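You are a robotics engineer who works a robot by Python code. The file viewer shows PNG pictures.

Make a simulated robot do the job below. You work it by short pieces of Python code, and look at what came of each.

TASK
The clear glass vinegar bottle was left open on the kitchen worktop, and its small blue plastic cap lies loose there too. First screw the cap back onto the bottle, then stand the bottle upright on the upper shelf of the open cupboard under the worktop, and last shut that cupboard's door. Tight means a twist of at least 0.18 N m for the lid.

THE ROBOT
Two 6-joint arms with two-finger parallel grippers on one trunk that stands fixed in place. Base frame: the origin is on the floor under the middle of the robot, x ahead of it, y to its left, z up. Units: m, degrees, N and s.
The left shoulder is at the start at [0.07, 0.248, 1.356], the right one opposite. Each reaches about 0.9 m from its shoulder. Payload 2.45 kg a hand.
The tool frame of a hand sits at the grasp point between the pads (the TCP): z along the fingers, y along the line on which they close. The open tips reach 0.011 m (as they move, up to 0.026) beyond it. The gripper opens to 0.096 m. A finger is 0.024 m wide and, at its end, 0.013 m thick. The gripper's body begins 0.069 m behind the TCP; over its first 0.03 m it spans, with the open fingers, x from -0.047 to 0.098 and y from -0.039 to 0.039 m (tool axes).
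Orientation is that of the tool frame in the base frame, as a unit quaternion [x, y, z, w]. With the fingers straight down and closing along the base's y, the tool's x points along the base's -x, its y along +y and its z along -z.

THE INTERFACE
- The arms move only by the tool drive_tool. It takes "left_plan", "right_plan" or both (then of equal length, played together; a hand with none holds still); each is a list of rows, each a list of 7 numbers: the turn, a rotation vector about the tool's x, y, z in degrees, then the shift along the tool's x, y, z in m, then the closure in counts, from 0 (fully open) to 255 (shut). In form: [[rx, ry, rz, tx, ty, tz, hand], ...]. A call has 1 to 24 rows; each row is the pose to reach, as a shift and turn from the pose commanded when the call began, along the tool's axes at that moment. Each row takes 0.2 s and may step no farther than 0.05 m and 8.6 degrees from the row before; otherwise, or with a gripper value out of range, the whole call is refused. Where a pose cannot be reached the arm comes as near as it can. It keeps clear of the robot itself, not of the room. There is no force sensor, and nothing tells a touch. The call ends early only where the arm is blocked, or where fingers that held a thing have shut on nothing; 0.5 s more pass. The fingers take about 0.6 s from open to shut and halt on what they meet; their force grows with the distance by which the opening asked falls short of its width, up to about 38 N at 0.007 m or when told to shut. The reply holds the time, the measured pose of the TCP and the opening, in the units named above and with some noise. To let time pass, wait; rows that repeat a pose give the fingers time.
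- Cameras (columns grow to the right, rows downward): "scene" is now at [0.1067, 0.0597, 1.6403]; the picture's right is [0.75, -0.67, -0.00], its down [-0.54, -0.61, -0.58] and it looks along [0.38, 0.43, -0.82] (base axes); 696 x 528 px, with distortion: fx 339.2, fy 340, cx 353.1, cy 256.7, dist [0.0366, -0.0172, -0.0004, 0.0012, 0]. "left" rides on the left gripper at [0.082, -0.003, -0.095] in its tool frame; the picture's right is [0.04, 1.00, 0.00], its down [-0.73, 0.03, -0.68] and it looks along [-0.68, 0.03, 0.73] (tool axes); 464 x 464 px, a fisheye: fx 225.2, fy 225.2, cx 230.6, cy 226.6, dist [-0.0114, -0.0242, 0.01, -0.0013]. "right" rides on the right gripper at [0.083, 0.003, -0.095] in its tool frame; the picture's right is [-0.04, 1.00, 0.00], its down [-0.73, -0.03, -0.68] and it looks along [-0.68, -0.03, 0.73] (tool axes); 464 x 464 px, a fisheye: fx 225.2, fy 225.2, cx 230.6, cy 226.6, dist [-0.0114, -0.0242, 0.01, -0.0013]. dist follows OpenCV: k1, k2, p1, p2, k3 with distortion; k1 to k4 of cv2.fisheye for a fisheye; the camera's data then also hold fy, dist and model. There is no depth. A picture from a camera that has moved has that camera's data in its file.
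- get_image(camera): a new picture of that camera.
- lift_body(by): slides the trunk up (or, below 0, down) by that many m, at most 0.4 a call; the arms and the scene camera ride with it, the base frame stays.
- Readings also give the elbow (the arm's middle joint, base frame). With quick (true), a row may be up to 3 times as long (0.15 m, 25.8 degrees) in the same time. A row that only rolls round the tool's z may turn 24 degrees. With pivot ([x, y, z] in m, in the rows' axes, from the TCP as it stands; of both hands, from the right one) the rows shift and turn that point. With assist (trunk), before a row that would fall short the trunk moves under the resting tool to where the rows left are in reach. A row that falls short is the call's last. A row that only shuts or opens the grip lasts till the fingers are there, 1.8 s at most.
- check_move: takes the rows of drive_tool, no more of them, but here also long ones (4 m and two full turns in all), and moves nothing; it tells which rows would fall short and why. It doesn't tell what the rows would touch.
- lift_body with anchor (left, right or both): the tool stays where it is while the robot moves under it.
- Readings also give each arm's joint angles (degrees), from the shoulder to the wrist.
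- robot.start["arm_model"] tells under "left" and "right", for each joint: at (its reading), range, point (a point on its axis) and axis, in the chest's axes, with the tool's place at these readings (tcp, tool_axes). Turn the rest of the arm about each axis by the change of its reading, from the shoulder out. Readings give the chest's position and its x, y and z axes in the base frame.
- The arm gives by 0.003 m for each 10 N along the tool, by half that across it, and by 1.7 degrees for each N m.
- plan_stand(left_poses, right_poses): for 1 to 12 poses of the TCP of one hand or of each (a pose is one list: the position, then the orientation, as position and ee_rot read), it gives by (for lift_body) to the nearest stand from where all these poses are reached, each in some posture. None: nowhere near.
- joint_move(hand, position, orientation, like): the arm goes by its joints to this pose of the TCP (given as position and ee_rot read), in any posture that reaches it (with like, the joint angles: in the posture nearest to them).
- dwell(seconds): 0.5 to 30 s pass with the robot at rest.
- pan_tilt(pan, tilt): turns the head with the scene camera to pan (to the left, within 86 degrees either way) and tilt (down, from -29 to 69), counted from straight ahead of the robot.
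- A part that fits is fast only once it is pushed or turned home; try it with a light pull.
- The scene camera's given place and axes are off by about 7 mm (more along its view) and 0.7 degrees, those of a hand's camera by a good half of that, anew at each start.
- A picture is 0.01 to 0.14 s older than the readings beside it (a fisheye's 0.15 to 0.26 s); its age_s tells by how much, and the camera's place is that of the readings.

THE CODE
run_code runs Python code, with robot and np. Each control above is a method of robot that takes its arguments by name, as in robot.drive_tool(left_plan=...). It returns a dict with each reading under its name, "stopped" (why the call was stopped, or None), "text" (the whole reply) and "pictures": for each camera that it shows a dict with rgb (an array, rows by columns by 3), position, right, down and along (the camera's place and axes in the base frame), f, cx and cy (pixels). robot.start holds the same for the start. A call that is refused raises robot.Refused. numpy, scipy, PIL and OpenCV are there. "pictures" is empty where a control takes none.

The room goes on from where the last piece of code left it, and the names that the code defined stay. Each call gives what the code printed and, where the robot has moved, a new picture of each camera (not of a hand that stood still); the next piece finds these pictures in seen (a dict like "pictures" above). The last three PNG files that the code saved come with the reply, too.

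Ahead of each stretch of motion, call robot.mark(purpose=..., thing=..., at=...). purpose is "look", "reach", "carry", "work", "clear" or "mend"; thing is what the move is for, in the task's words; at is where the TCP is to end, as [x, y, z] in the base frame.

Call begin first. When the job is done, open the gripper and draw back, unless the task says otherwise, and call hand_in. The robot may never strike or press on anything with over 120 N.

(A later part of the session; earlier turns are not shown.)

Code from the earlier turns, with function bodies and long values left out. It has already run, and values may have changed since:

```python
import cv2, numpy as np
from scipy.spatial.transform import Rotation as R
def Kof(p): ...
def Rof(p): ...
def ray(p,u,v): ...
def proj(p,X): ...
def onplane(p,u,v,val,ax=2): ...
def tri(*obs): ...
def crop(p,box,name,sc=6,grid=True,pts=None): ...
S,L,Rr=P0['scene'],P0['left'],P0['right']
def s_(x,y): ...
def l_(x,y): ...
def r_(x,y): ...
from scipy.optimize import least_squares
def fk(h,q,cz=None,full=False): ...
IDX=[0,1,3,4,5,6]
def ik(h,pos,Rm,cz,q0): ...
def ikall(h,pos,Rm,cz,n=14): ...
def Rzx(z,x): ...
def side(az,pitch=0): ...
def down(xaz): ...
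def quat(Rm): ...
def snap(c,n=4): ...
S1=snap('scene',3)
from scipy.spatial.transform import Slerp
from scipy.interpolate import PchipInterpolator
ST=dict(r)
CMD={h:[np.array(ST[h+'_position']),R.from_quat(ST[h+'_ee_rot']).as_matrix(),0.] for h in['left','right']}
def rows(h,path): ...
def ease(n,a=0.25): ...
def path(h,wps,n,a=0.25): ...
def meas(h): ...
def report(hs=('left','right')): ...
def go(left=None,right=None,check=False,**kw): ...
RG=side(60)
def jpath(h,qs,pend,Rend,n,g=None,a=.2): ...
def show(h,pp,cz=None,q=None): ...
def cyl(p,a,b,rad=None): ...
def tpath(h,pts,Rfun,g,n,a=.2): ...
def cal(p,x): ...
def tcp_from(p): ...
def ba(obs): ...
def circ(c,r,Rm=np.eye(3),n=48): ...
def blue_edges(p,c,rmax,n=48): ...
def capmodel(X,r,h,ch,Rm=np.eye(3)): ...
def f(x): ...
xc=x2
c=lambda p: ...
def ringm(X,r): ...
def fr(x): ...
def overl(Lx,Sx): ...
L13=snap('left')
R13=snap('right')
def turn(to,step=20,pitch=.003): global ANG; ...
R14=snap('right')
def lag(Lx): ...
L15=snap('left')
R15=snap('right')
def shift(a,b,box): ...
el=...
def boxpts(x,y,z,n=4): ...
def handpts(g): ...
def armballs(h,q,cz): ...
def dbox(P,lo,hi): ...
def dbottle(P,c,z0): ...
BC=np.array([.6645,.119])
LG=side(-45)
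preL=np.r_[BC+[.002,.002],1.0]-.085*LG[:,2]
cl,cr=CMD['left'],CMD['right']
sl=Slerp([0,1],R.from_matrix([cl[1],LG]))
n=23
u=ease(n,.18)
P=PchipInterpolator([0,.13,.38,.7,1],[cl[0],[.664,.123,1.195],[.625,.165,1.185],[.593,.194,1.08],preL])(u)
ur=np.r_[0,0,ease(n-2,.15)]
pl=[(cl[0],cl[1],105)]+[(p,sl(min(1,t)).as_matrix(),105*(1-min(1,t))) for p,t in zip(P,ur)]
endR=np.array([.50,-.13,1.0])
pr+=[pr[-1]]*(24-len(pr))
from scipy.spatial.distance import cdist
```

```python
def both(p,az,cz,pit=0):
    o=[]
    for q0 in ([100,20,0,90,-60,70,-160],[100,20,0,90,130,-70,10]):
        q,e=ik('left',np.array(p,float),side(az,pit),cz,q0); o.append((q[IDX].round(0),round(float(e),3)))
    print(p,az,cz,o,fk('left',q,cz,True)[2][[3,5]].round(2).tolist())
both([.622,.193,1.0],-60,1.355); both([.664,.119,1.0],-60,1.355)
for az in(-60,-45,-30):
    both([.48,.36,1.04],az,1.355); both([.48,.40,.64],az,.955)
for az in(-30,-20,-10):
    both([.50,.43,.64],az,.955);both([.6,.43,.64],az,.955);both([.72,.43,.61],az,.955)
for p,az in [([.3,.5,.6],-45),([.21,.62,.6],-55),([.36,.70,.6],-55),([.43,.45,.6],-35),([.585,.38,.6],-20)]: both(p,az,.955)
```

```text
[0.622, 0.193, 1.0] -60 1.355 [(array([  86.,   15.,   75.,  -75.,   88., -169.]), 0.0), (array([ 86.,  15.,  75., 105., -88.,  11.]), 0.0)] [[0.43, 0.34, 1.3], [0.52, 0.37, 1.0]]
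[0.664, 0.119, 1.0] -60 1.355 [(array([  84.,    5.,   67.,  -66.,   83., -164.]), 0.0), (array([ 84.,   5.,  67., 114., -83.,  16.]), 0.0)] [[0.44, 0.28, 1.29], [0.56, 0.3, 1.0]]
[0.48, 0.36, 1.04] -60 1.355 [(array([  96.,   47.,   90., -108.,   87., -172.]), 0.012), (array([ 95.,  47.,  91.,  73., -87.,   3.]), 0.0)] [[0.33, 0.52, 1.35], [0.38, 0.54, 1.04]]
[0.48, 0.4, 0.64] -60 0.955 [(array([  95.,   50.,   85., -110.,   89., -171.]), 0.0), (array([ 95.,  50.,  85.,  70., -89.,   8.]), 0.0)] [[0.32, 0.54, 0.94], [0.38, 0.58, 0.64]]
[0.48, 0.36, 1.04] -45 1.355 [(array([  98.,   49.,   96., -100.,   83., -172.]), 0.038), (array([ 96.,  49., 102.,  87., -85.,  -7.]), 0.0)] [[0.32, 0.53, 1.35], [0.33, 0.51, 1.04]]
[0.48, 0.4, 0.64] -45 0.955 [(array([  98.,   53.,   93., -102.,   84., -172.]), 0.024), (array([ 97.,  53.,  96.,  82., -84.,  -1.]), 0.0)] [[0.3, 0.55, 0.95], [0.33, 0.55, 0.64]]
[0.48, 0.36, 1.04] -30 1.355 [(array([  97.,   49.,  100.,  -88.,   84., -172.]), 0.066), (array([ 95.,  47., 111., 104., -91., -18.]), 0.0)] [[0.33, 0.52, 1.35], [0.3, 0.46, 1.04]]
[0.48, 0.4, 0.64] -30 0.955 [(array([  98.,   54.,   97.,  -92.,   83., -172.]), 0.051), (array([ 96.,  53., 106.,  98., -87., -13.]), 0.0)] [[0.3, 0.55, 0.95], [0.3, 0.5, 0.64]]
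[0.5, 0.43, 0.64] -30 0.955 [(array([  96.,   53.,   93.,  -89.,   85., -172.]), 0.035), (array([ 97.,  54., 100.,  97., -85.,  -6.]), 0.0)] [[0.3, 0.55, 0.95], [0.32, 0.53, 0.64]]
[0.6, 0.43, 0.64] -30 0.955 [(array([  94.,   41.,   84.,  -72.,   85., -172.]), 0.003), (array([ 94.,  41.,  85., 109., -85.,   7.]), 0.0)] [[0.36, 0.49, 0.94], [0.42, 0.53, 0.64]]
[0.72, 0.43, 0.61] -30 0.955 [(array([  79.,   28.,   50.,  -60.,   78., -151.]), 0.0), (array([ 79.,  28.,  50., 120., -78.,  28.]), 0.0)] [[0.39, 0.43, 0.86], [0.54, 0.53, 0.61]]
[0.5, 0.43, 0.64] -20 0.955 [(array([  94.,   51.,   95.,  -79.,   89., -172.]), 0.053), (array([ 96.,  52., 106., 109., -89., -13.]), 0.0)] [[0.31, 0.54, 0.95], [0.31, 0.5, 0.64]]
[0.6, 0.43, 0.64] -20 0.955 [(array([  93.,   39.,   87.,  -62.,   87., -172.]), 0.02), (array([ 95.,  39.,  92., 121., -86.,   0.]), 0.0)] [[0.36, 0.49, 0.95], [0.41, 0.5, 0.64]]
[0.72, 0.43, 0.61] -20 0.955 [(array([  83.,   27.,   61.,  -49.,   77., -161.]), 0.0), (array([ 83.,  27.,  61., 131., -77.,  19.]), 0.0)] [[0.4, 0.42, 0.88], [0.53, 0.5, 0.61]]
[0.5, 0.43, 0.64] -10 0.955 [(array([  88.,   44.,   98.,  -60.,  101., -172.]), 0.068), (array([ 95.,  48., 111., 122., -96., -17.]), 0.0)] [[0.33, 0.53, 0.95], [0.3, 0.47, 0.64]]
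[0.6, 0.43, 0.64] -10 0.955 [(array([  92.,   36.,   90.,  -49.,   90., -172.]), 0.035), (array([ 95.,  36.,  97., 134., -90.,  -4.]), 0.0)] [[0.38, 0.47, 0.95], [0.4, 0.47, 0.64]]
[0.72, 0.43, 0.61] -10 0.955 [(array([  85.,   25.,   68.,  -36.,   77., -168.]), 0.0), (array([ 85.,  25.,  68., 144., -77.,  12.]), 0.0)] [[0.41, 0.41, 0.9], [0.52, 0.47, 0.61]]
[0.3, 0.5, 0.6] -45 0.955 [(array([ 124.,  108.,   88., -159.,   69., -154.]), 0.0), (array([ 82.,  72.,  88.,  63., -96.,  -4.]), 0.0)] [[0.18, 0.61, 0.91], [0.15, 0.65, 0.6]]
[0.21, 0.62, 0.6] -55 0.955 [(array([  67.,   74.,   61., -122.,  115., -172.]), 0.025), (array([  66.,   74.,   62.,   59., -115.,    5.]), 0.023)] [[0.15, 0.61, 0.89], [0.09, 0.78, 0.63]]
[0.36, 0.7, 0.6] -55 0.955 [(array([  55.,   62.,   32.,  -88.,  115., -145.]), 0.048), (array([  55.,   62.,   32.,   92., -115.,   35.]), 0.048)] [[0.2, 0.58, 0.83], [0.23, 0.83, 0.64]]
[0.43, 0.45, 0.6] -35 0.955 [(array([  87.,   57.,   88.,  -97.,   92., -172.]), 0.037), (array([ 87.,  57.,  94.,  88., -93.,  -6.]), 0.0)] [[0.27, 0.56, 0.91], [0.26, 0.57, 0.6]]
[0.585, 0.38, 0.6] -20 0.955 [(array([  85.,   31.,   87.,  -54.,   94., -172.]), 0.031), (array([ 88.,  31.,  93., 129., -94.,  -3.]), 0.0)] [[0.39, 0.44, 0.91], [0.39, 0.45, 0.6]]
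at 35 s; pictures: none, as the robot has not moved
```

```python
cz=ST['chest position'][2]; cl,cr=CMD['left'],CMD['right']
qa,_=ik('left',cl[0],cl[1],cz,ST['left_joint angles']); qb,e=ik('left',preL,LG,cz,[87,12,0,85,120,-90,0]); print(qa,qb,e)
def wristpath(h,P,W,q,cz):
    out=[]; q=np.array(q,float)
    for p,w in zip(P,W):
        def mk(x): return np.r_[x[0],x[1],0,x[2],w]
        s=least_squares(lambda x:fk(h,mk(x),cz)[0]-p,q[[0,1,3]],gtol=1e-12); q=mk(s.x); out.append(fk(h,q,cz)[1])
    return out
P1=[cl[0]+[0,0,dz] for dz in(0,.008,.024,.038,.045)]; t1=np.array([0,0,.005,.03,.05])
u=ease(24,.08); P2=PchipInterpolator([0,.3,.65,1],[P1[-1],[.635,.16,1.195],[.595,.192,1.10],preL])(ease(24,.18)); t2=.05+.95*u
t=np.r_[t1,t2]; W=qa[4:]+(qb[4:]-qa[4:])*t[:,None]; W[:,1]-=18*np.sin(np.pi*t)
Rs=wristpath('left',P1+list(P2),W,qa,cz); Rs[-1]=LG; Rs[0]=Rs[1]=cl[1]
PL=[(p,Rm,105*(1-x)) for p,Rm,x in zip(P1+list(P2),Rs,t)]
PR=[(cr[0],cr[1],g) for g in(255,70,30,0,0)]+[(p,r_,0) for p,r_,g in path('right',[(cr[0]-.10*RG[:,2],None,0),(endR,None,0)],14)]
PR+=[PR[-1]]*(29-len(PR))
show('left',PL)
for a,b in zip(PL,PR):
    A=np.vstack(handpts(a[2]))@a[1].T+a[0]; Bp=np.vstack(handpts(min(b[2],80)))@b[1].T+b[0]
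    print('%.3f %.3f %.3f'%(dbottle(A,BC,.908).min(),cdist(A,Bp).min(),A[:,2].min()),end=' | ')
```

```text
[ 121.4006  -14.0077    0.       67.017     8.9822  -53.9542 -130.2947] [ 88.2171  11.1446   0.      89.853  123.8474 -91.1828  -1.1356] 5.270477642549788e-16
[0.666 0.121 1.153] z [ 0.  0. -1.] x [0.73 0.68 0.  ] st 0.000 0.0 [ 121.  -14.   67.    9.  -54. -130.] 0.000 el [0.4  0.16 1.52]
[0.666 0.121 1.161] z [ 0.  0. -1.] x [0.73 0.68 0.  ] st 0.008 0.0 [ 122.  -14.   67.    9.  -55. -130.] 0.000 el [0.4  0.16 1.52]
[0.666 0.121 1.177] z [ 0.02 -0.   -1.  ] x [0.72 0.7  0.01] st 0.016 1.6 [ 124.  -14.   68.   10.  -54. -130.] 0.000 el [0.39 0.16 1.53]
[0.666 0.121 1.191] z [ 0.   -0.05 -1.  ] x [ 0.65  0.76 -0.04] st 0.014 6.6 [ 125.  -13.   68.   12.  -57. -126.] 0.000 el [0.39 0.16 1.54]
[0.666 0.121 1.198] z [-0.01 -0.1  -0.99] x [ 0.58  0.81 -0.09] st 0.007 5.4 [ 125.  -12.   67.   15.  -59. -124.] 0.000 el [0.39 0.17 1.54]
[0.665 0.122 1.198] z [-0.03 -0.13 -0.99] x [ 0.54  0.83 -0.12] st 0.001 3.3 [ 125.  -11.   66.   16.  -60. -122.] 0.000 el [0.39 0.18 1.54]
[0.664 0.124 1.198] z [-0.07 -0.22 -0.97] x [ 0.42  0.88 -0.23] st 0.003 9.7 [ 124.   -9.   65.   20.  -63. -118.] 0.000 el [0.4  0.19 1.53]
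[0.661 0.129 1.198] z [-0.12 -0.33 -0.94] x [ 0.24  0.9  -0.35] st 0.005 12.4 [ 122.   -5.   63.   25.  -67. -113.] 0.000 el [0.4  0.21 1.53]
[0.657 0.134 1.198] z [-0.16 -0.44 -0.88] x [ 0.06  0.89 -0.46] st 0.007 12.5 [ 121.   -2.   63.   30.  -70. -107.] 0.000 el [0.41 0.23 1.52]
[0.651 0.141 1.197] z [-0.2  -0.55 -0.81] x [-0.13  0.83 -0.54] st 0.009 12.5 [ 119.    1.   62.   35.  -74. -101.] 0.000 el [0.41 0.25 1.51]
[0.646 0.148 1.197] z [-0.22 -0.66 -0.72] x [-0.32  0.75 -0.58] st 0.008 12.3 [117.   4.  63.  40. -77. -96.] 0.000 el [0.42 0.27 1.5 ]
[0.641 0.154 1.196] z [-0.22 -0.75 -0.63] x [-0.49  0.64 -0.59] st 0.008 12.1 [116.   6.  63.  45. -80. -90.] 0.000 el [0.42 0.29 1.49]
[0.635 0.16  1.195] z [-0.21 -0.83 -0.52] x [-0.64  0.52 -0.56] st 0.008 12.0 [114.   9.  64.  50. -83. -85.] 0.000 el [0.42 0.31 1.48]
[0.629 0.165 1.191] z [-0.19 -0.89 -0.41] x [-0.77  0.39 -0.49] st 0.009 12.1 [113.  11.  66.  54. -86. -79.] 0.000 el [0.42 0.32 1.47]
[0.622 0.172 1.181] z [-0.16 -0.94 -0.3 ] x [-0.88  0.27 -0.38] st 0.014 12.5 [110.  13.  68.  59. -88. -74.] 0.000 el [0.43 0.33 1.45]
[0.614 0.178 1.167] z [-0.11 -0.98 -0.19] x [-0.96  0.15 -0.24] st 0.017 12.6 [108.  15.  70.  64. -90. -68.] 0.000 el [0.43 0.34 1.44]
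[0.607 0.183 1.15 ] z [-0.04 -0.99 -0.1 ] x [-1.    0.05 -0.07] st 0.019 12.5 [105.  16.  73.  69. -91. -62.] 0.000 el [0.43 0.35 1.42]
[0.601 0.188 1.132] z [ 0.03 -1.   -0.02] x [-0.99 -0.03  0.11] st 0.020 12.0 [102.  17.  75.  74. -93. -57.] 0.000 el [0.43 0.36 1.4 ]
[0.596 0.191 1.115] z [ 0.11 -0.99  0.04] x [-0.96 -0.1   0.28] st 0.018 11.3 [ 99.  18.  77.  79. -94. -51.] 0.000 el [0.43 0.36 1.38]
[0.595 0.192 1.099] z [ 0.19 -0.98  0.08] x [-0.89 -0.14  0.43] st 0.016 10.4 [ 97.  18.  78.  84. -94. -46.] 0.000 el [0.43 0.36 1.37]
[0.595 0.192 1.085] z [ 0.27 -0.96  0.1 ] x [-0.81 -0.17  0.56] st 0.014 9.8 [ 95.  18.  80.  89. -95. -40.] 0.000 el [0.43 0.36 1.36]
[0.595 0.192 1.071] z [ 0.35 -0.93  0.11] x [-0.71 -0.18  0.68] st 0.014 9.6 [ 94.  17.  81.  94. -95. -35.] 0.000 el [0.43 0.36 1.35]
[0.596 0.191 1.056] z [ 0.42 -0.9   0.11] x [-0.6  -0.18  0.78] st 0.014 9.3 [ 92.  17.  83.  99. -94. -29.] 0.000 el [0.43 0.36 1.34]
[0.597 0.19  1.042] z [ 0.49 -0.87  0.1 ] x [-0.48 -0.17  0.86] st 0.015 8.9 [ 91.  16.  84. 104. -94. -24.] 0.000 el [0.43 0.35 1.33]
[0.599 0.188 1.027] z [ 0.55 -0.83  0.08] x [-0.36 -0.14  0.92] st 0.015 8.5 [ 89.  15.  85. 109. -94. -18.] 0.000 el [0.43 0.34 1.32]
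[0.602 0.185 1.015] z [ 0.6  -0.79  0.06] x [-0.24 -0.11  0.97] st 0.012 8.3 [ 88.  14.  86. 114. -93. -12.] 0.000 el [0.44 0.34 1.31]
[0.604 0.183 1.007] z [ 0.66 -0.75  0.03] x [-0.12 -0.06  0.99] st 0.009 8.3 [ 88.  12.  88. 119. -92.  -7.] 0.000 el [0.44 0.33 1.31]
[0.606 0.182 1.002] z [ 0.7  -0.72  0.01] x [-0.03 -0.02  1.  ] st 0.006 6.4 [ 88.  11.  89. 123. -91.  -3.] 0.000 el [0.44 0.32 1.31]
[0.606 0.181 1.   ] z [ 0.71 -0.71 -0.  ] x [0. 0. 1.] st 0.002 2.1 [ 88.  11.  90. 124. -91.  -1.] 0.000 el [0.44 0.32 1.31]
0.012 0.065 1.128 | 0.012 0.070 1.136 | 0.013 0.082 1.151 | 0.022 0.096 1.164 | 0.028 0.103 1.170 | 0.028 0.107 1.170 | 0.029 0.114 1.171 | 0.026 0.128 1.170 | 0.023 0.149 1.167 | 0.020 0.174 1.162 | 0.018 0.201 1.157 | 0.018 0.230 1.151 | 0.019 0.251 1.146 | 0.020 0.266 1.139 | 0.027 0.278 1.126 | 0.039 0.290 1.107 | 0.045 0.296 1.087 | 0.052 0.296 1.066 | 0.057 0.291 1.046 | 0.059 0.283 1.028 | 0.060 0.276 1.006 | 0.058 0.270 0.988 | 0.056 0.265 0.972 | 0.053 0.260 0.960 | 0.053 0.256 0.949 | 0.053 0.252 0.943 | 0.055 0.250 0.942 | 0.055 0.249 0.944 | 0.054 0.249 0.945 |
at 35 s; pictures: none, as the robot has not moved
```

```python
XA=230
ang=43+(XA-43)*np.array([0,.02,.11,.235,.36,.485,.61,.735,.86,.96,1.])
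P1=PchipInterpolator([0,4,7,10],[cl[0],cl[0]+[0,0,.04],cl[0]+[-.003,.003,.05],cl[0]+[-.012,.013,.05]])(np.arange(11))
PL1=[(p,down(a),105 if i<5 else 85) for i,(p,a) in enumerate(zip(P1,ang))]
PR1=[(cr[0],cr[1],g) for g in(255,70,30,0)]+[(cr[0]-.10*RG[:,2]*t,cr[1],0) for t in ease(7)]
go(left=PL1,right=PR1,check=True)
sl=Slerp([0,1],R.from_matrix([down(XA),LG])); n=17
P2=PchipInterpolator([0,.3,.65,1],[P1[-1],[.622,.168,1.19],[.593,.194,1.10],preL])(ease(n,.2))
PL2=[(p,sl(min(t,1)).as_matrix(),85*(1-min(1,t))) for p,t in zip(P2,ease(n,.15))]
show('left',PL1+PL2)
print([round(float(dbottle(np.vstack(handpts(a[2]))@a[1].T+a[0],BC,.908).min()),3) for a in PL1+PL2])
```

```text
left hand would fall short: row 11 (row 11: joint 6 at its end (1 is at the shoulder); short by 0.003 m and 132.0 degrees; another posture of the arm reaches the last pose; with assist the robot looks for a place from which the rows are in reach)
[0.666 0.121 1.153] z [ 0.  0. -1.] x [0.73 0.68 0.  ] st 0.000 0.0 [ 121.  -14.   67.    9.  -54. -130.] 0.000 el [0.4  0.16 1.52]
[0.666 0.121 1.166] z [ 0.  0. -1.] x [0.69 0.73 0.  ] st 0.013 3.7 [ 123.  -14.   67.    9.  -55. -127.] 0.000 el [0.4  0.16 1.52]
[0.666 0.121 1.178] z [ 0.  0. -1.] x [0.45 0.9  0.  ] st 0.011 16.8 [ 124.  -14.   67.    9.  -56. -110.] 0.000 el [0.39 0.16 1.53]
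[0.666 0.121 1.187] z [ 0.  0. -1.] x [0.05 1.   0.  ] st 0.009 23.4 [124. -14.  67.   9. -57. -87.] 0.000 el [0.39 0.16 1.54]
[0.666 0.121 1.193] z [ 0.  0. -1.] x [-0.35  0.94  0.  ] st 0.006 23.4 [125. -14.  66.   9. -58. -63.] 0.000 el [0.39 0.16 1.54]
[0.665 0.121 1.198] z [ 0.  0. -1.] x [-0.69  0.72  0.  ] st 0.005 23.4 [125. -14.  66.   9. -59. -40.] 0.000 el [0.39 0.16 1.54]
[0.664 0.123 1.202] z [ 0.  0. -1.] x [-0.92  0.39  0.  ] st 0.004 23.4 [126. -14.  67.   9. -59. -17.] 0.000 el [0.38 0.16 1.54]
[0.663 0.124 1.203] z [ 0.  0. -1.] x [-1.   -0.01  0.  ] st 0.003 23.4 [126. -14.  67.   9. -59.   7.] 0.000 el [0.38 0.16 1.55]
[0.661 0.126 1.203] z [ 0.  0. -1.] x [-0.91 -0.4   0.  ] st 0.003 23.4 [127. -14.  68.  10. -58.  30.] 0.000 el [0.38 0.16 1.55]
[0.658 0.13  1.203] z [ 0.  0. -1.] x [-0.74 -0.68  0.  ] st 0.005 18.7 [127. -13.  70.  10. -57.  48.] 0.000 el [0.38 0.16 1.55]
[0.654 0.134 1.203] z [ 0.  0. -1.] x [-0.64 -0.77  0.  ] st 0.006 7.5 [128. -13.  71.  10. -57.  55.] 0.000 el [0.38 0.16 1.56]
[0.653 0.135 1.203] z [ 0.   -0.02 -1.  ] x [-0.63 -0.78  0.02] st 0.002 1.6 [128. -12.  72.  11. -56.  55.] 0.000 el [0.38 0.17 1.56]
[0.649 0.14  1.203] z [ 0.01 -0.09 -1.  ] x [-0.59 -0.8   0.07] st 0.006 4.8 [129. -11.  75.  15. -54.  53.] 0.000 el [0.38 0.18 1.56]
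[0.643 0.146 1.201] z [ 0.02 -0.2  -0.98] x [-0.53 -0.83  0.16] st 0.009 7.6 [130.  -7.  79.  21. -51.  50.] 0.000 el [0.37 0.2  1.57]
[0.635 0.155 1.198] z [ 0.05 -0.31 -0.95] x [-0.47 -0.85  0.25] st 0.012 8.1 [131.  -4.  83.  28. -48.  46.] 0.000 el [0.37 0.22 1.58]
[0.628 0.163 1.194] z [ 0.08 -0.41 -0.91] x [-0.4  -0.85  0.35] st 0.012 8.1 [132.  -0.  88.  36. -45.  41.] 0.000 el [0.37 0.25 1.58]
[0.62  0.169 1.189] z [ 0.12 -0.51 -0.85] x [-0.34 -0.83  0.45] st 0.011 8.1 [132.   4.  92.  44. -43.  35.] 0.000 el [0.37 0.27 1.58]
[0.613 0.177 1.176] z [ 0.17 -0.59 -0.79] x [-0.28 -0.8   0.54] st 0.016 8.1 [131.   8.  96.  54. -42.  27.] 0.000 el [0.37 0.3  1.58]
[0.605 0.184 1.157] z [ 0.22 -0.67 -0.71] x [-0.22 -0.75  0.63] st 0.022 8.1 [129.  12.  99.  65. -41.  17.] 0.000 el [0.38 0.33 1.56]
[0.598 0.19  1.134] z [ 0.28 -0.72 -0.63] x [-0.17 -0.68  0.71] st 0.024 8.1 [125.  15. 101.  75. -43.   8.] 0.000 el [0.39 0.35 1.54]
[0.594 0.193 1.111] z [ 0.34 -0.77 -0.54] x [-0.12 -0.61  0.79] st 0.024 8.1 [120.  18. 102.  85. -48.  -0.] 0.000 el [0.4  0.36 1.51]
[0.593 0.194 1.091] z [ 0.41 -0.8  -0.45] x [-0.08 -0.52  0.85] st 0.021 8.1 [115.  19. 102.  93. -54.  -5.] 0.000 el [0.41 0.37 1.48]
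[0.594 0.193 1.07 ] z [ 0.47 -0.81 -0.35] x [-0.04 -0.42  0.91] st 0.020 8.1 [110.  19. 101.  99. -62.  -8.] 0.000 el [0.42 0.37 1.45]
[0.596 0.191 1.05 ] z [ 0.54 -0.8  -0.25] x [-0.02 -0.31  0.95] st 0.021 8.1 [104.  18.  99. 106. -70.  -8.] 0.000 el [0.43 0.36 1.41]
[0.599 0.188 1.029] z [ 0.6  -0.78 -0.16] x [-0.01 -0.2   0.98] st 0.021 8.1 [ 98.  16.  96. 112. -79.  -7.] 0.000 el [0.43 0.35 1.37]
[0.603 0.185 1.013] z [ 0.66 -0.75 -0.07] x [ 0.   -0.09  1.  ] st 0.017 7.6 [ 92.  13.  93. 118. -86.  -4.] 0.000 el [0.44 0.34 1.34]
[0.605 0.182 1.003] z [ 0.7  -0.72 -0.02] x [ 0.   -0.02  1.  ] st 0.010 4.8 [ 89.  12.  91. 122. -90.  -2.] 0.000 el [0.44 0.32 1.32]
[0.606 0.181 1.   ] z [ 0.71 -0.71  0.  ] x [0. 0. 1.] st 0.004 1.6 [ 88.  11.  90. 124. -91.  -1.] 0.000 el [0.44 0.32 1.31]
[0.012, 0.012, 0.013, 0.018, 0.023, 0.031, 0.034, 0.035, 0.034, 0.034, 0.033, 0.034, 0.035, 0.036, 0.037, 0.038, 0.039, 0.038, 0.036, 0.042, 0.052, 0.056, 0.056, 0.055, 0.054, 0.056, 0.055, 0.054]
at 35 s; pictures: scene
```

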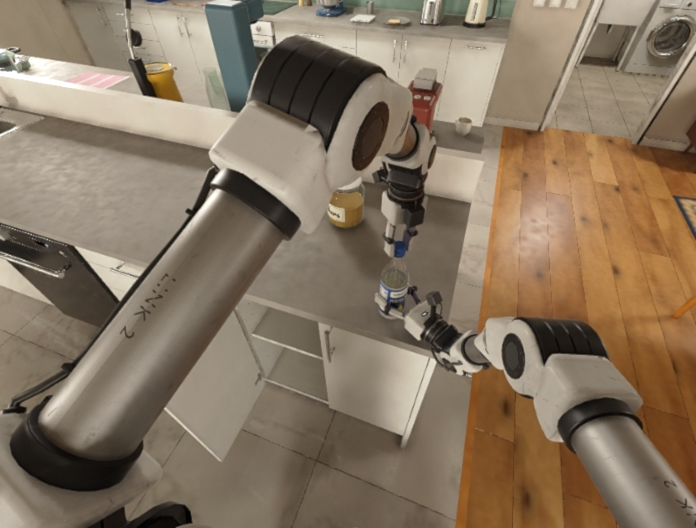

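```python
def rows(h,path):
    p0,R0,_=CMD[h]; out=[]; pv=np.zeros(3)
    for p,Rm,g in path:
        v=np.degrees(R.from_matrix(R0.T@Rm).as_rotvec()); n_=np.linalg.norm(v)
        if n_>90:
            w=v*(1-360/n_)
            if np.linalg.norm(w-pv)<np.linalg.norm(v-pv): v=w
        pv=v; out.append([*map(float,v),*map(float,R0.T@(np.array(p)-p0)),int(round(g))])
    return out
ang=43+(XA-43)*np.array([0,0,.08,.205,.33,.455,.58,.705,.83,.94,1.])
PL1=[(p,down(a),105 if i<5 else 85) for i,(p,a) in enumerate(zip(P1,ang))]
t_=robot.check_move(left_plan=rows('left',PL1),right_plan=rows('right',PR1))['text']; print(t_)
if 'every row' in t_:
    robot.mark(purpose='clear',thing='blue cap',at=P1[-1].tolist())
    r=go(left=PL1,right=PR1)
    L16=snap('left'); S16=snap('scene'); R16=snap('right')
    crop(L16,(150,80,310,240),'a.png',6); crop(S16,(360,220,440,330),'b.png',9)
    PR2=path('right',[(endR,None,0)],17); go(left=PL2,right=PR2,check=True)
```

```text
every row is in reach
Traceback (most recent call last):
  File "code33", line 16, in <module>
    r=go(left=PL1,right=PR1)
  File "code8", line 31, in go
    r=robot.drive_tool(**a,**kw); ST.update(r); hs=[]
Refused: row 3 steps farther than a row can; nothing moved
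at 35 s; pictures: scene
```

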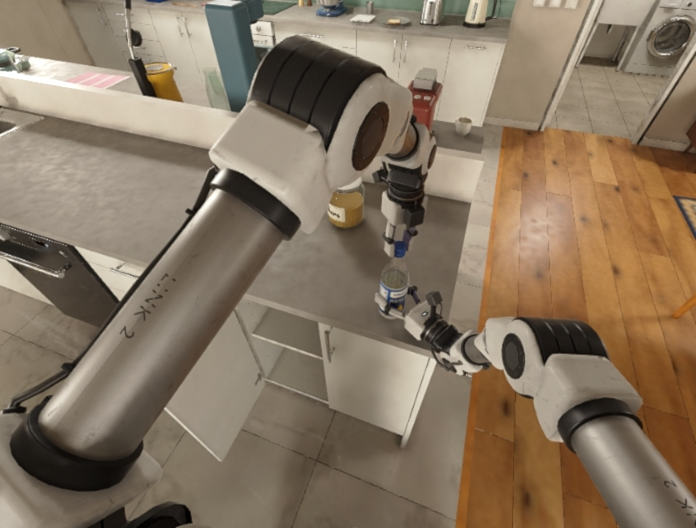

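```python
robot.mark(purpose='clear',thing='blue cap',at=P1[-1].tolist())
r=go(left=[(cl[0],cl[1],105)]*2,right=[(cr[0],cr[1],255),(cr[0],cr[1],0)])
if ST['left_grip_width']>.05 and ST['right_grip_width']>.09:
    PR1=path('right',[(cr[0]-.10*RG[:,2],None,0)],10)
    r=go(left=PL1[1:],right=PR1,quick=True)
    L16=snap('left'); S16=snap('scene'); R16=snap('right')
    crop(L16,(150,80,310,240),'a.png',6); crop(S16,(360,220,440,330),'b.png',9)
    PR2=path('right',[(endR,None,0)],17); go(left=PL2,right=PR2,check=True)
```

```text
left pos [0.6642 0.121  1.1528] err mm [-1.7  0.  -0.2] rot err(tool) [ 0.3  -0.13  0.18] w 0.056 q [122.7, -14.5, 0.0, 69.2, 9.6, -53.1, -130.7] elbow [0.3907, 0.1527, 1.5242]
right pos [0.6632 0.1154 0.9799] err mm [-1.3 -0.8 -0.1] rot err(tool) [ 0.16 -0.24  0.23] w 0.0956 q [78.8, -18.6, 0.0, 55.5, 134.9, -70.2, 14.0] elbow [0.416, -0.1283, 1.2595]
clock 36.4 chest [0.0069, 0.0005, 1.3542] stopped None
left pos [0.6514 0.1313 1.2022] err mm [-2.5 -2.7 -0.8] rot err(tool) [-0.2   0.16  0.05] w 0.0638 q [129.1, -13.6, 0.0, 73.0, 10.4, -55.8, 54.8] elbow [0.3739, 0.1614, 1.5624]
right pos [0.6122 0.0295 0.9792] err mm [-2.3 -0.1 -0.8] rot err(tool) [ 0.16 -0.1   0.15] w 0.0956 q [84.1, -11.7, 0.0, 76.2, 131.1, -83.8, 5.2] elbow [0.4313, -0.172, 1.2845]
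clock 39.0 chest [0.0065, 0.0, 1.3542] stopped None
every row is in reach
at 39 s; pictures: scene, right, left, a.png, b.png
```

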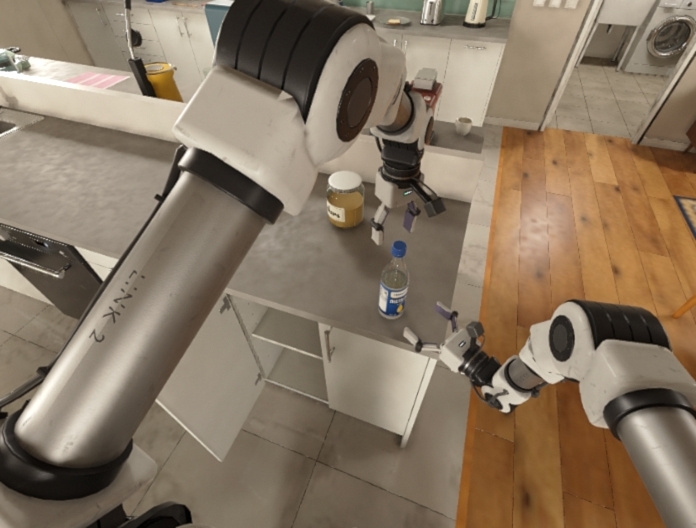

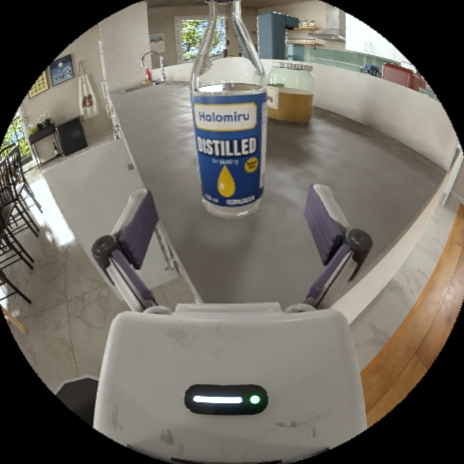

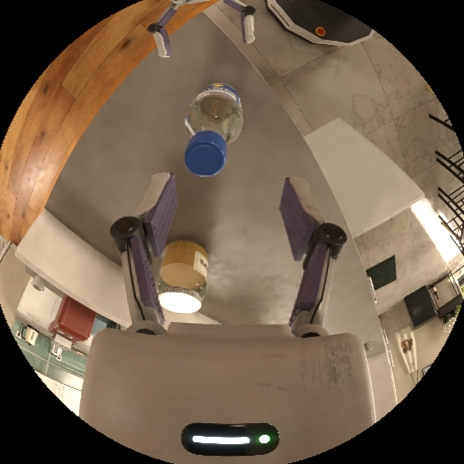

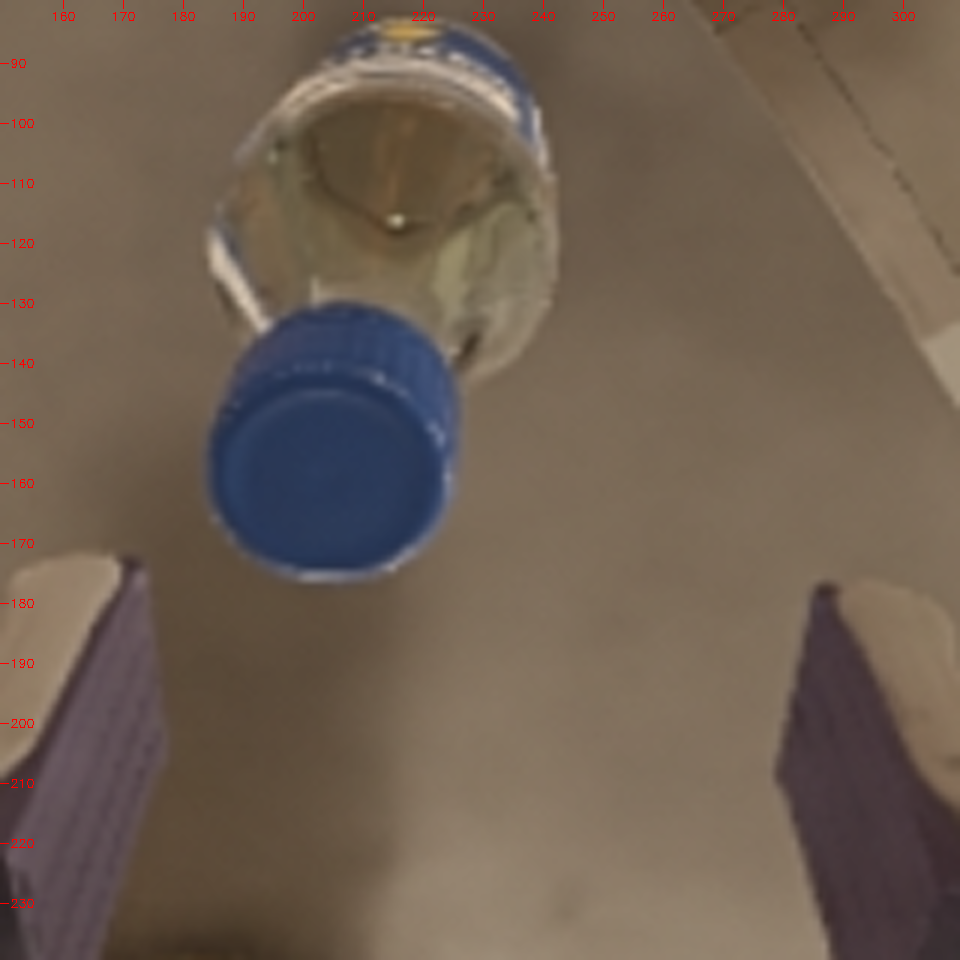

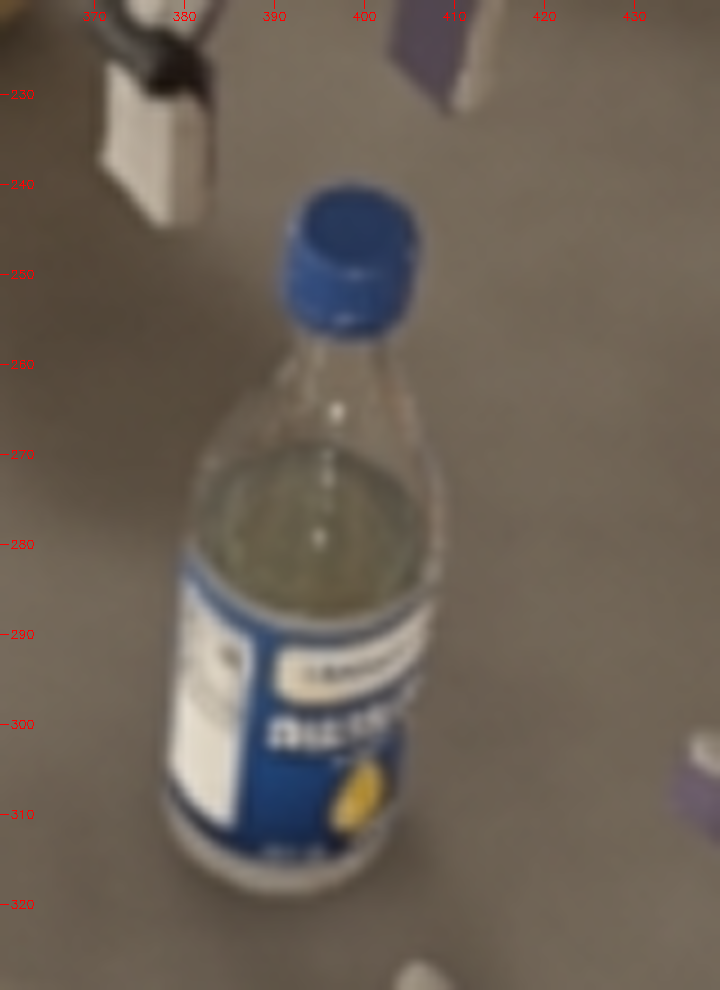

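```python
print(onplane(cal(L16,xc),204.3,158.3,1.146))
robot.mark(purpose='reach',thing='vinegar bottle',at=[.665,.119,1.0])
r=go(left=PL2,right=PR2)
L17=snap('left'); S17=snap('scene'); print(tcp_from(L17)[0])
crop(L17,(130,20,330,260),'a.png',4,pts=proj(cal(L17,xc),[[.665,.118,z] for z in np.arange(.91,1.15,.01)]))
```

```text
[0.6634 0.1149 1.146 ]
left pos [0.6035 0.1799 0.9999] err mm [-2.9 -1.2 -0.1] rot err(tool) [-0.    0.03 -0.07] w 0.0953 q [88.6, 11.2, 0.0, 91.4, 123.7, -92.0, -2.3] elbow [0.4376, 0.3227, 1.3161]
right pos [ 0.4987 -0.1314  1.0023] err mm [-1.3 -1.4  2.3] rot err(tool) [-0.02 -0.17  0.19] w 0.0956 q [88.1, 10.5, 0.0, 102.6, 108.7, -95.0, -13.6] elbow [0.438, -0.3167, 1.3122]
clock 43.4 chest [0.006, 0.0001, 1.3542] stopped None
[0.6036 0.1786 1.0023]
at 43 s; pictures: scene, right, left, a.png
```

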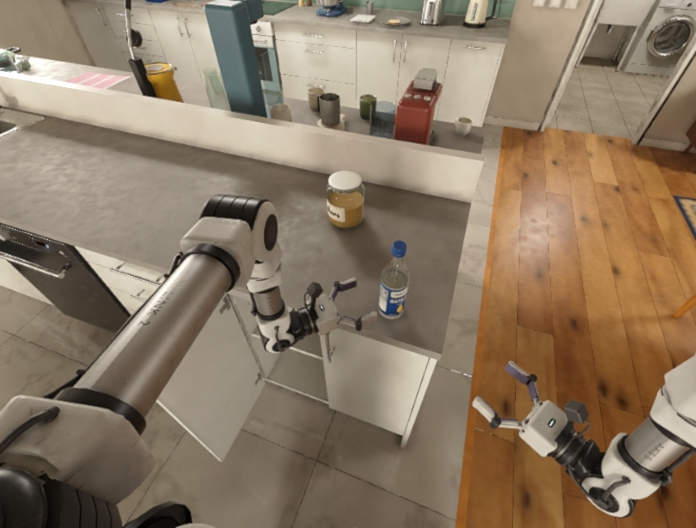

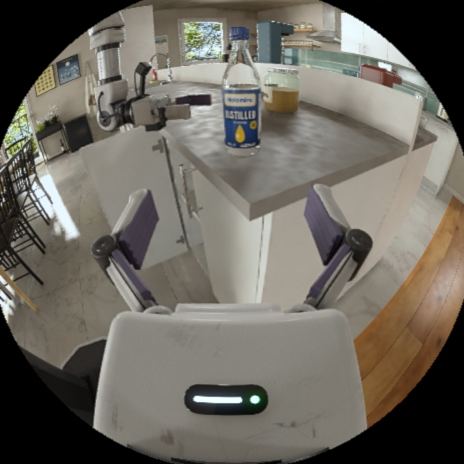

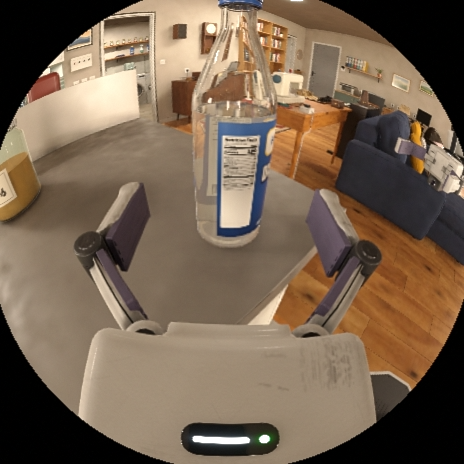

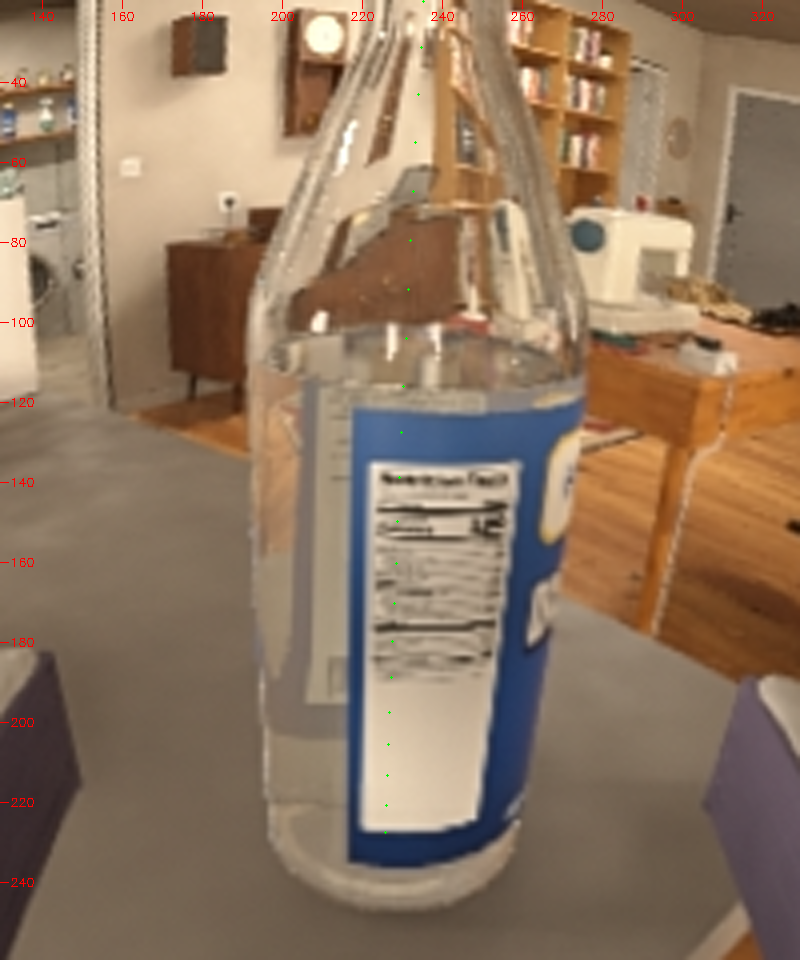

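```python
c17=cal(L17,xc); b1=cyl(c17,(191,120),(275.3,120),.0325)[0]; b2=cyl(c17,(194,200),(263.3,200),.0325)[0]; print(b1,b2)
pT,RT=tcp_from(L17); dv=RT.T@(np.r_[(b1+b2)/2,pT[2]]-pT); print(dv)
cl=CMD['left']; tgt=cl[0]+LG@np.array([0,dv[1],dv[2]-.003])
r=go(left=path('left',[(tgt-.05*LG[:,2],None,0),(tgt,None,20)],6))
L18=snap('left'); S18=snap('scene'); R18=snap('right')
crop(L18,(110,70,350,330),'a.png',4)
```

```text
[0.6626 0.1173] [0.6614 0.1193]
[-0.0001  0.0011  0.0839]
left pos [0.6606 0.1217 1.0005] err mm [-2.2 -1.4  0.5] rot err(tool) [-0.15  0.09 -0.22] w 0.0896 q [87.5, 2.4, 0.0, 80.9, 132.2, -85.9, 5.0] elbow [0.443, 0.2647, 1.3078]
clock 45.1 chest [0.0057, -0.0007, 1.3563] stopped None
at 45 s; pictures: scene, left, a.png
```

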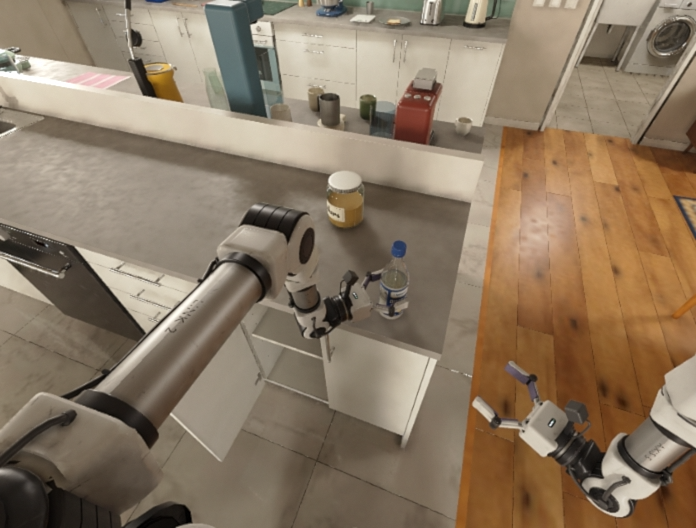

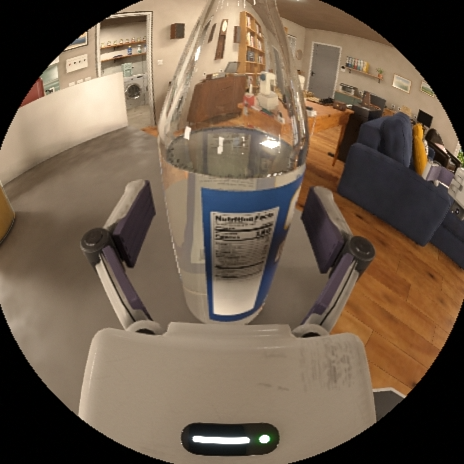

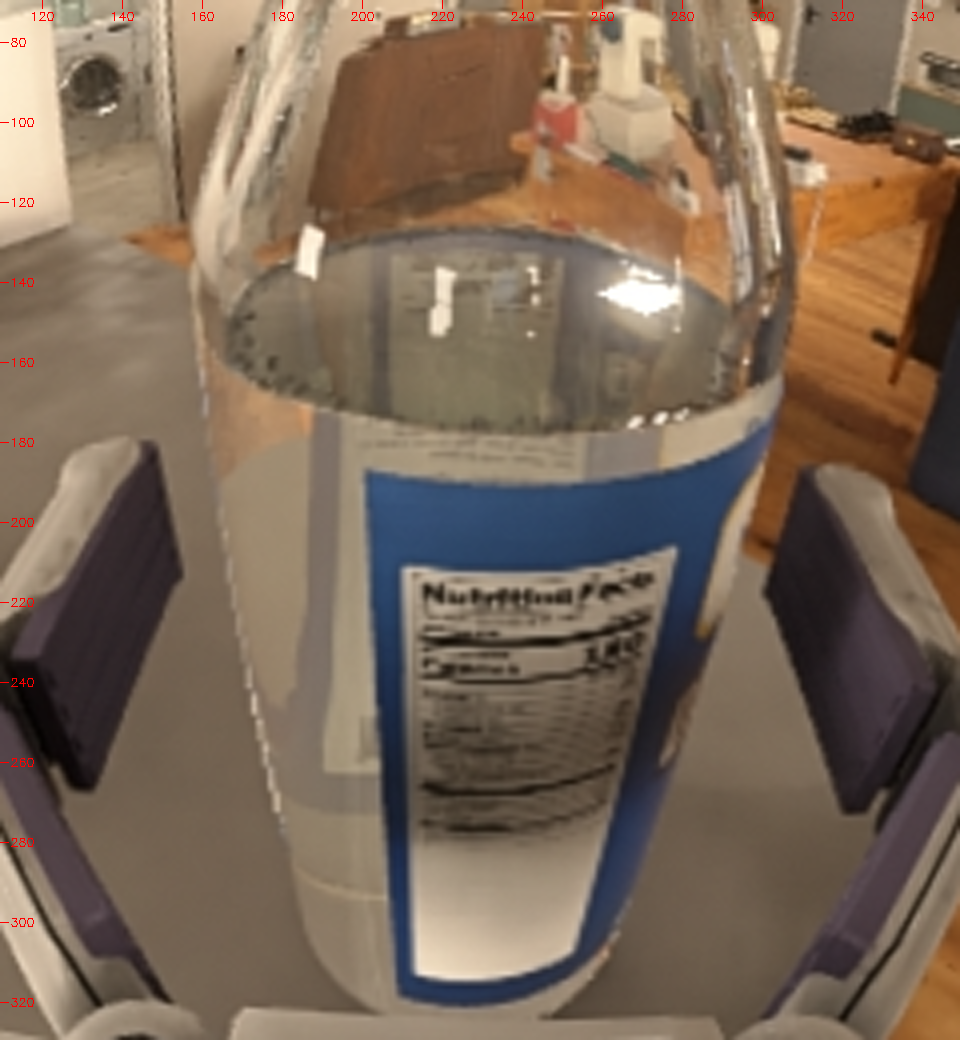

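```python
cl=CMD['left']; pn=cl[0]+LG@np.array([0,.001,0])
r=go(left=[(pn,LG,55),(pn,LG,255)]); L19=snap('left'); GZ=(CMD['left'][0][2],ST['left_position'][2],tcp_from(L19)[0][2]); print(GZ)
BOX={'top':([.575,-.04,.882],[1.2,2,.91]),'rdoor':([.598,-.035,0],[.63,.318,.885]),'rhandle':([.565,.26,.66],[.6,.277,.855]),'door':([.285,.62,.14],[.62,.642,.888]),'wall':([.6,.62,0],[1.2,1.5,.885]),'shelf':([.64,0,.505],[1.2,.63,.523]),'rail':([.62,0,.84],[1.2,.63,.885])}
def clear(h,pp,cz,q=None,bottle=True,boxes=None):
    q=np.array(ST[h+'_joint angles']) if q is None else q; boxes=boxes or BOX
    for p,Rm,g in pp:
        q,e=ik(h,p,Rm,cz,q); A=np.vstack(handpts(83 if bottle else g))@Rm.T+p
        if bottle: A=np.vstack([A,circ(p-[0,0,.092],.033),circ(p+[0,0,.045],.033),circ(p+[0,0,.148],.016)])
        bl=armballs(h,q,cz)
        print(p.round(3),q[IDX].round(0),'%.3f'%e,{k:(round(float(dbox(A,*b).min()),3),round(min(float(dbox(c_,*b)[0])-r_ for c_,r_ in bl),3)) for k,b in boxes.items() if min(dbox(A,*b).min(),min(float(dbox(c_,*b)[0])-r_ for c_,r_ in bl))<.07})
    return q
pl=path('left',[(pn+[-.003,.003,.035],LG,255),([.58,.21,1.052],side(-36),255),([.48,.34,1.05],side(-18),255)],14)
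q=clear('left',pl,1.356)
for dz in(.1,.2,.3,.4): q=clear('left',[(pl[-1][0]-[0,0,dz],pl[-1][1],255)],1.356-dz,q)
q=clear('left',[(np.array(p),side(a),255) for p,a in[([.53,.41,.65],-10),([.58,.44,.65],-6),([.65,.455,.65],-4),([.72,.46,.645],-3),([.72,.46,.61],-3)]],.956,q)
go(left=pl,check=True)
```

```text
left pos [0.6602 0.1212 1.0005] err mm [-1.9 -1.2  0.5] rot err(tool) [-0.08  0.12 -0.3 ] w 0.0648 q [87.5, 2.4, 0.0, 81.0, 132.2, -85.9, 5.0] elbow [0.443, 0.2647, 1.3078]
clock 46.6 chest [0.0057, -0.0009, 1.3563] stopped None
(np.float64(1.0000000000000002), 1.0005, np.float64(1.0021007468530296))
[0.662 0.122 1.005] [ 88.   3.  80. 132. -85.   6.] 0.000 {'top': (0.003, 0.057), 'rdoor': (0.028, 0.091), 'rail': (0.028, 0.104)}
[0.661 0.123 1.021] [ 90.   3.  83. 132. -85.   5.] 0.000 {'top': (0.019, 0.071), 'rdoor': (0.044, 0.104), 'rail': (0.044, 0.117)}
[0.659 0.126 1.036] [ 93.   3.  86. 132. -86.   4.] 0.000 {'top': (0.034, 0.086), 'rdoor': (0.059, 0.119), 'rail': (0.059, 0.131)}
[0.646 0.139 1.043] [ 94.   4.  91. 133. -88.   2.] 0.000 {'top': (0.041, 0.101), 'rdoor': (0.066, 0.134), 'rail': (0.066, 0.147)}
[0.624 0.162 1.048] [ 95.   7.  97. 132. -91.  -2.] 0.000 {'top': (0.046, 0.121)}
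[0.598 0.19  1.051] [ 96.  12. 103. 130. -94.  -6.] 0.000 {'top': (0.049, 0.144)}
[0.576 0.214 1.052] [ 96.  16. 107. 129. -96. -10.] 0.000 {'top': (0.05, 0.164)}
[0.557 0.237 1.052] [ 96.  19. 110. 128. -98. -13.] 0.000 {'top': (0.05, 0.185)}
[0.538 0.261 1.052] [  95.   23.  113.  127. -100.  -16.] 0.000 {'top': (0.05, 0.205)}
[0.52  0.285 1.052] [  95.   28.  116.  125. -101.  -19.] 0.000 {'top': (0.054, 0.225)}
[0.503 0.308 1.051] [  94.   32.  118.  124. -102.  -21.] 0.000 {'top': (0.063, 0.244)}
[0.49  0.326 1.051] [  93.   36.  119.  122. -103.  -23.] 0.000 {}
[0.482 0.336 1.05 ] [  93.   38.  119.  122. -103.  -24.] 0.000 {}
[0.48 0.34 1.05] [  93.   39.  119.  121. -103.  -24.] 0.000 {}
[0.48 0.34 0.95] [  93.   39.  119.  121. -103.  -24.] 0.000 {'top': (0.066, 0.232)}
[0.48 0.34 0.85] [  93.   39.  119.  121. -103.  -24.] 0.000 {'top': (0.062, 0.196)}
[0.48 0.34 0.75] [  93.   39.  119.  121. -103.  -24.] 0.000 {}
[0.48 0.34 0.65] [  93.   39.  119.  121. -103.  -24.] 0.000 {'door': (0.196, 0.063)}
[0.53 0.41 0.65] [ 97.  42. 111. 128. -96. -15.] 0.000 {'rdoor': (0.069, 0.229), 'door': (0.145, 0.054)}
[0.58 0.44 0.65] [ 97.  39. 103. 135. -92.  -8.] 0.000 {'door': (0.118, 0.069), 'shelf': (0.044, 0.239), 'rail': (0.048, 0.181)}
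[0.65  0.455 0.65 ] [ 96.  33.  90. 143. -84.   0.] 0.000 {'shelf': (0.035, 0.179), 'rail': (0.042, 0.139)}
[0.72  0.46  0.645] [ 92.  27.  75. 149. -75.   8.] 0.000 {'top': (0.089, 0.066), 'shelf': (0.03, 0.121), 'rail': (0.047, 0.099)}
[0.72 0.46 0.61] [ 85.  25.  68. 151. -76.  10.] 0.000 {'shelf': (-0.005, 0.098)}
every row is in reach
at 47 s; pictures: scene, left
```

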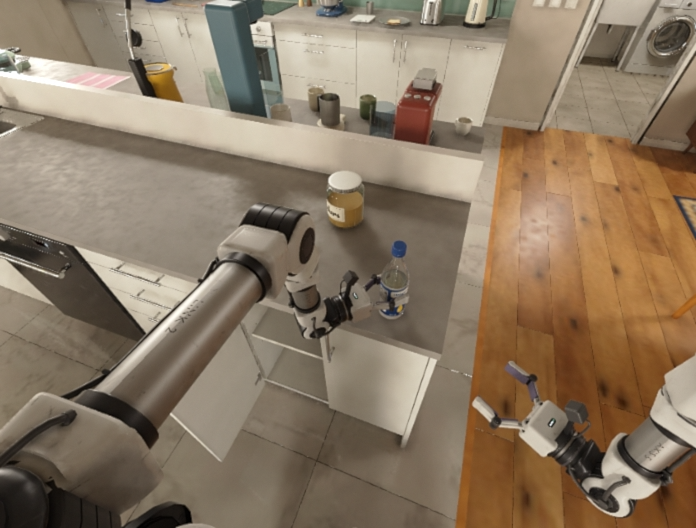

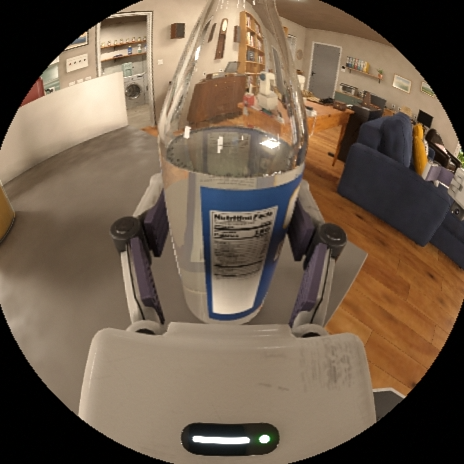

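```python
robot.mark(purpose='carry',thing='vinegar bottle',at=[.72,.46,.615])
r=go(left=pl); L20=snap('left'); S20=snap('scene'); R20=snap('right'); print(shift(L19,L20,(190,190,280,310)),tcp_from(L20)[0])
```

```text
left pos [0.4765 0.3392 1.0514] err mm [-3.5 -0.8  1.4] rot err(tool) [ 0.19 -0.36  0.19] w 0.0648 q [93.4, 39.2, 0.0, 121.1, 120.5, -103.4, -25.7] elbow [0.3622, 0.4857, 1.3427]
clock 50.5 chest [0.0055, 0.0021, 1.3553] stopped None
[-0.07 -0.04] [0.4762 0.3368 1.0524]
at 50 s; pictures: scene, right, left
```

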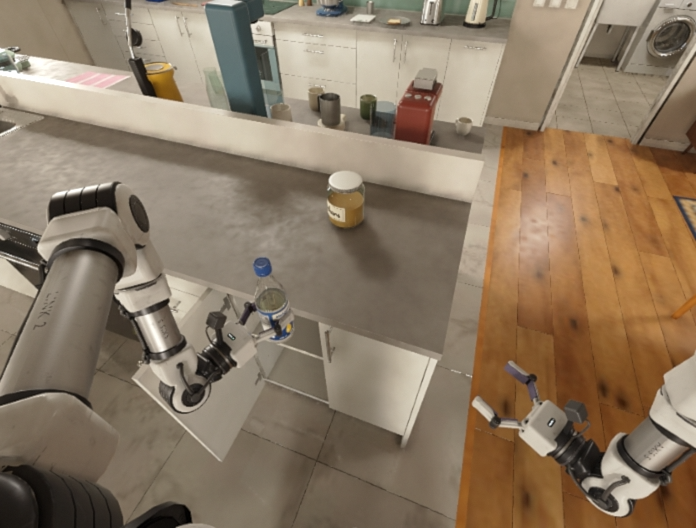

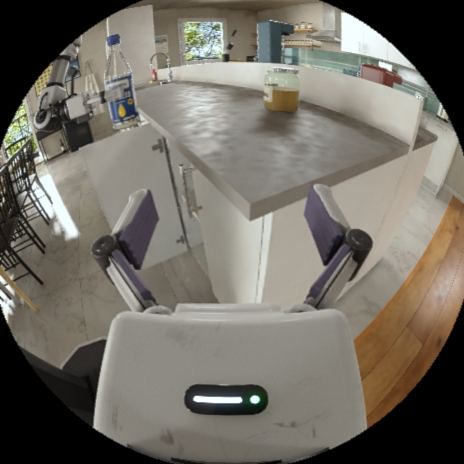

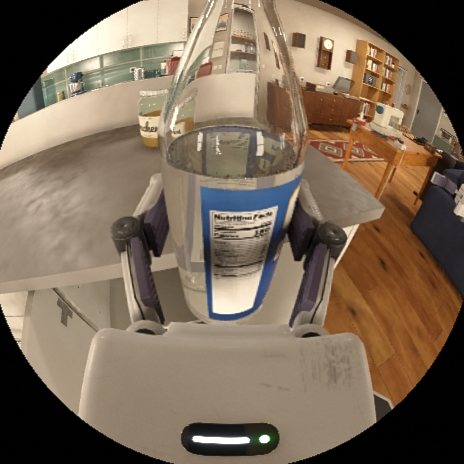

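```python
z0=ST['chest position'][2]
r=robot.lift_body(by=-0.4); ST.update(r); print(r['text'])
for h in CMD: CMD[h][0]=CMD[h][0]+[0,0,-.4]
report()
L21=snap('left'); S21=snap('scene'); R21=snap('right'); print(tcp_from(L21)[0])
crop(S21,(170,130,400,360),'a.png',5); crop(S1,(190,270,360,420),'b.png',6); crop(L21,(0,40,232,400),'c.png',3)
```

```text
clock: 55.9
left_position: [0.4756, 0.3376, 0.6513]
left_ee_rot: [0.7, -0.111, 0.697, 0.109]
left_grip_width: 0.0648
left_joint angles: [93.4, 39.0, 0.0, 120.9, 120.7, -103.4, -25.5]
left_elbow: [0.361, 0.4853, 0.9416]
right_position: [0.4976, -0.1297, 0.601]
right_ee_rot: [0.614, 0.354, 0.611, -0.354]
right_grip_width: 0.0956
right_joint angles: [88.1, 10.4, 0.0, 102.4, 108.9, -95.0, -13.3]
right_elbow: [0.4376, -0.3158, 0.9124]
trunk travel left (down, up): [-0.44, 0.4]
chest position: [0.0041, 0.0015, 0.9571]
chest axes: [[1.0, 0.0, -0.0043], [0.0, 1.0, -0.0013], [0.0043, 0.0013, 1.0]]
head pan, tilt: [20.1, 46.1]
left pos [0.4756 0.3376 0.6513] err mm [-4.4 -2.4  1.3] rot err(tool) [ 0.1  -0.27  0.12] w 0.0648 q [93.4, 39.0, 0.0, 120.9, 120.7, -103.4, -25.5] elbow [0.361, 0.4853, 0.9416]
right pos [ 0.4976 -0.1297  0.601 ] err mm [-2.4  0.3  1. ] rot err(tool) [ 0.05 -0.21  0.12] w 0.0956 q [88.1, 10.4, 0.0, 102.4, 108.9, -95.0, -13.3] elbow [0.4376, -0.3158, 0.9124]
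clock 55.9 chest [0.0041, 0.0015, 0.9571] stopped None
[0.4766 0.3359 0.6534]
at 56 s; pictures: scene, right, left, a.png, b.png, c.png
```

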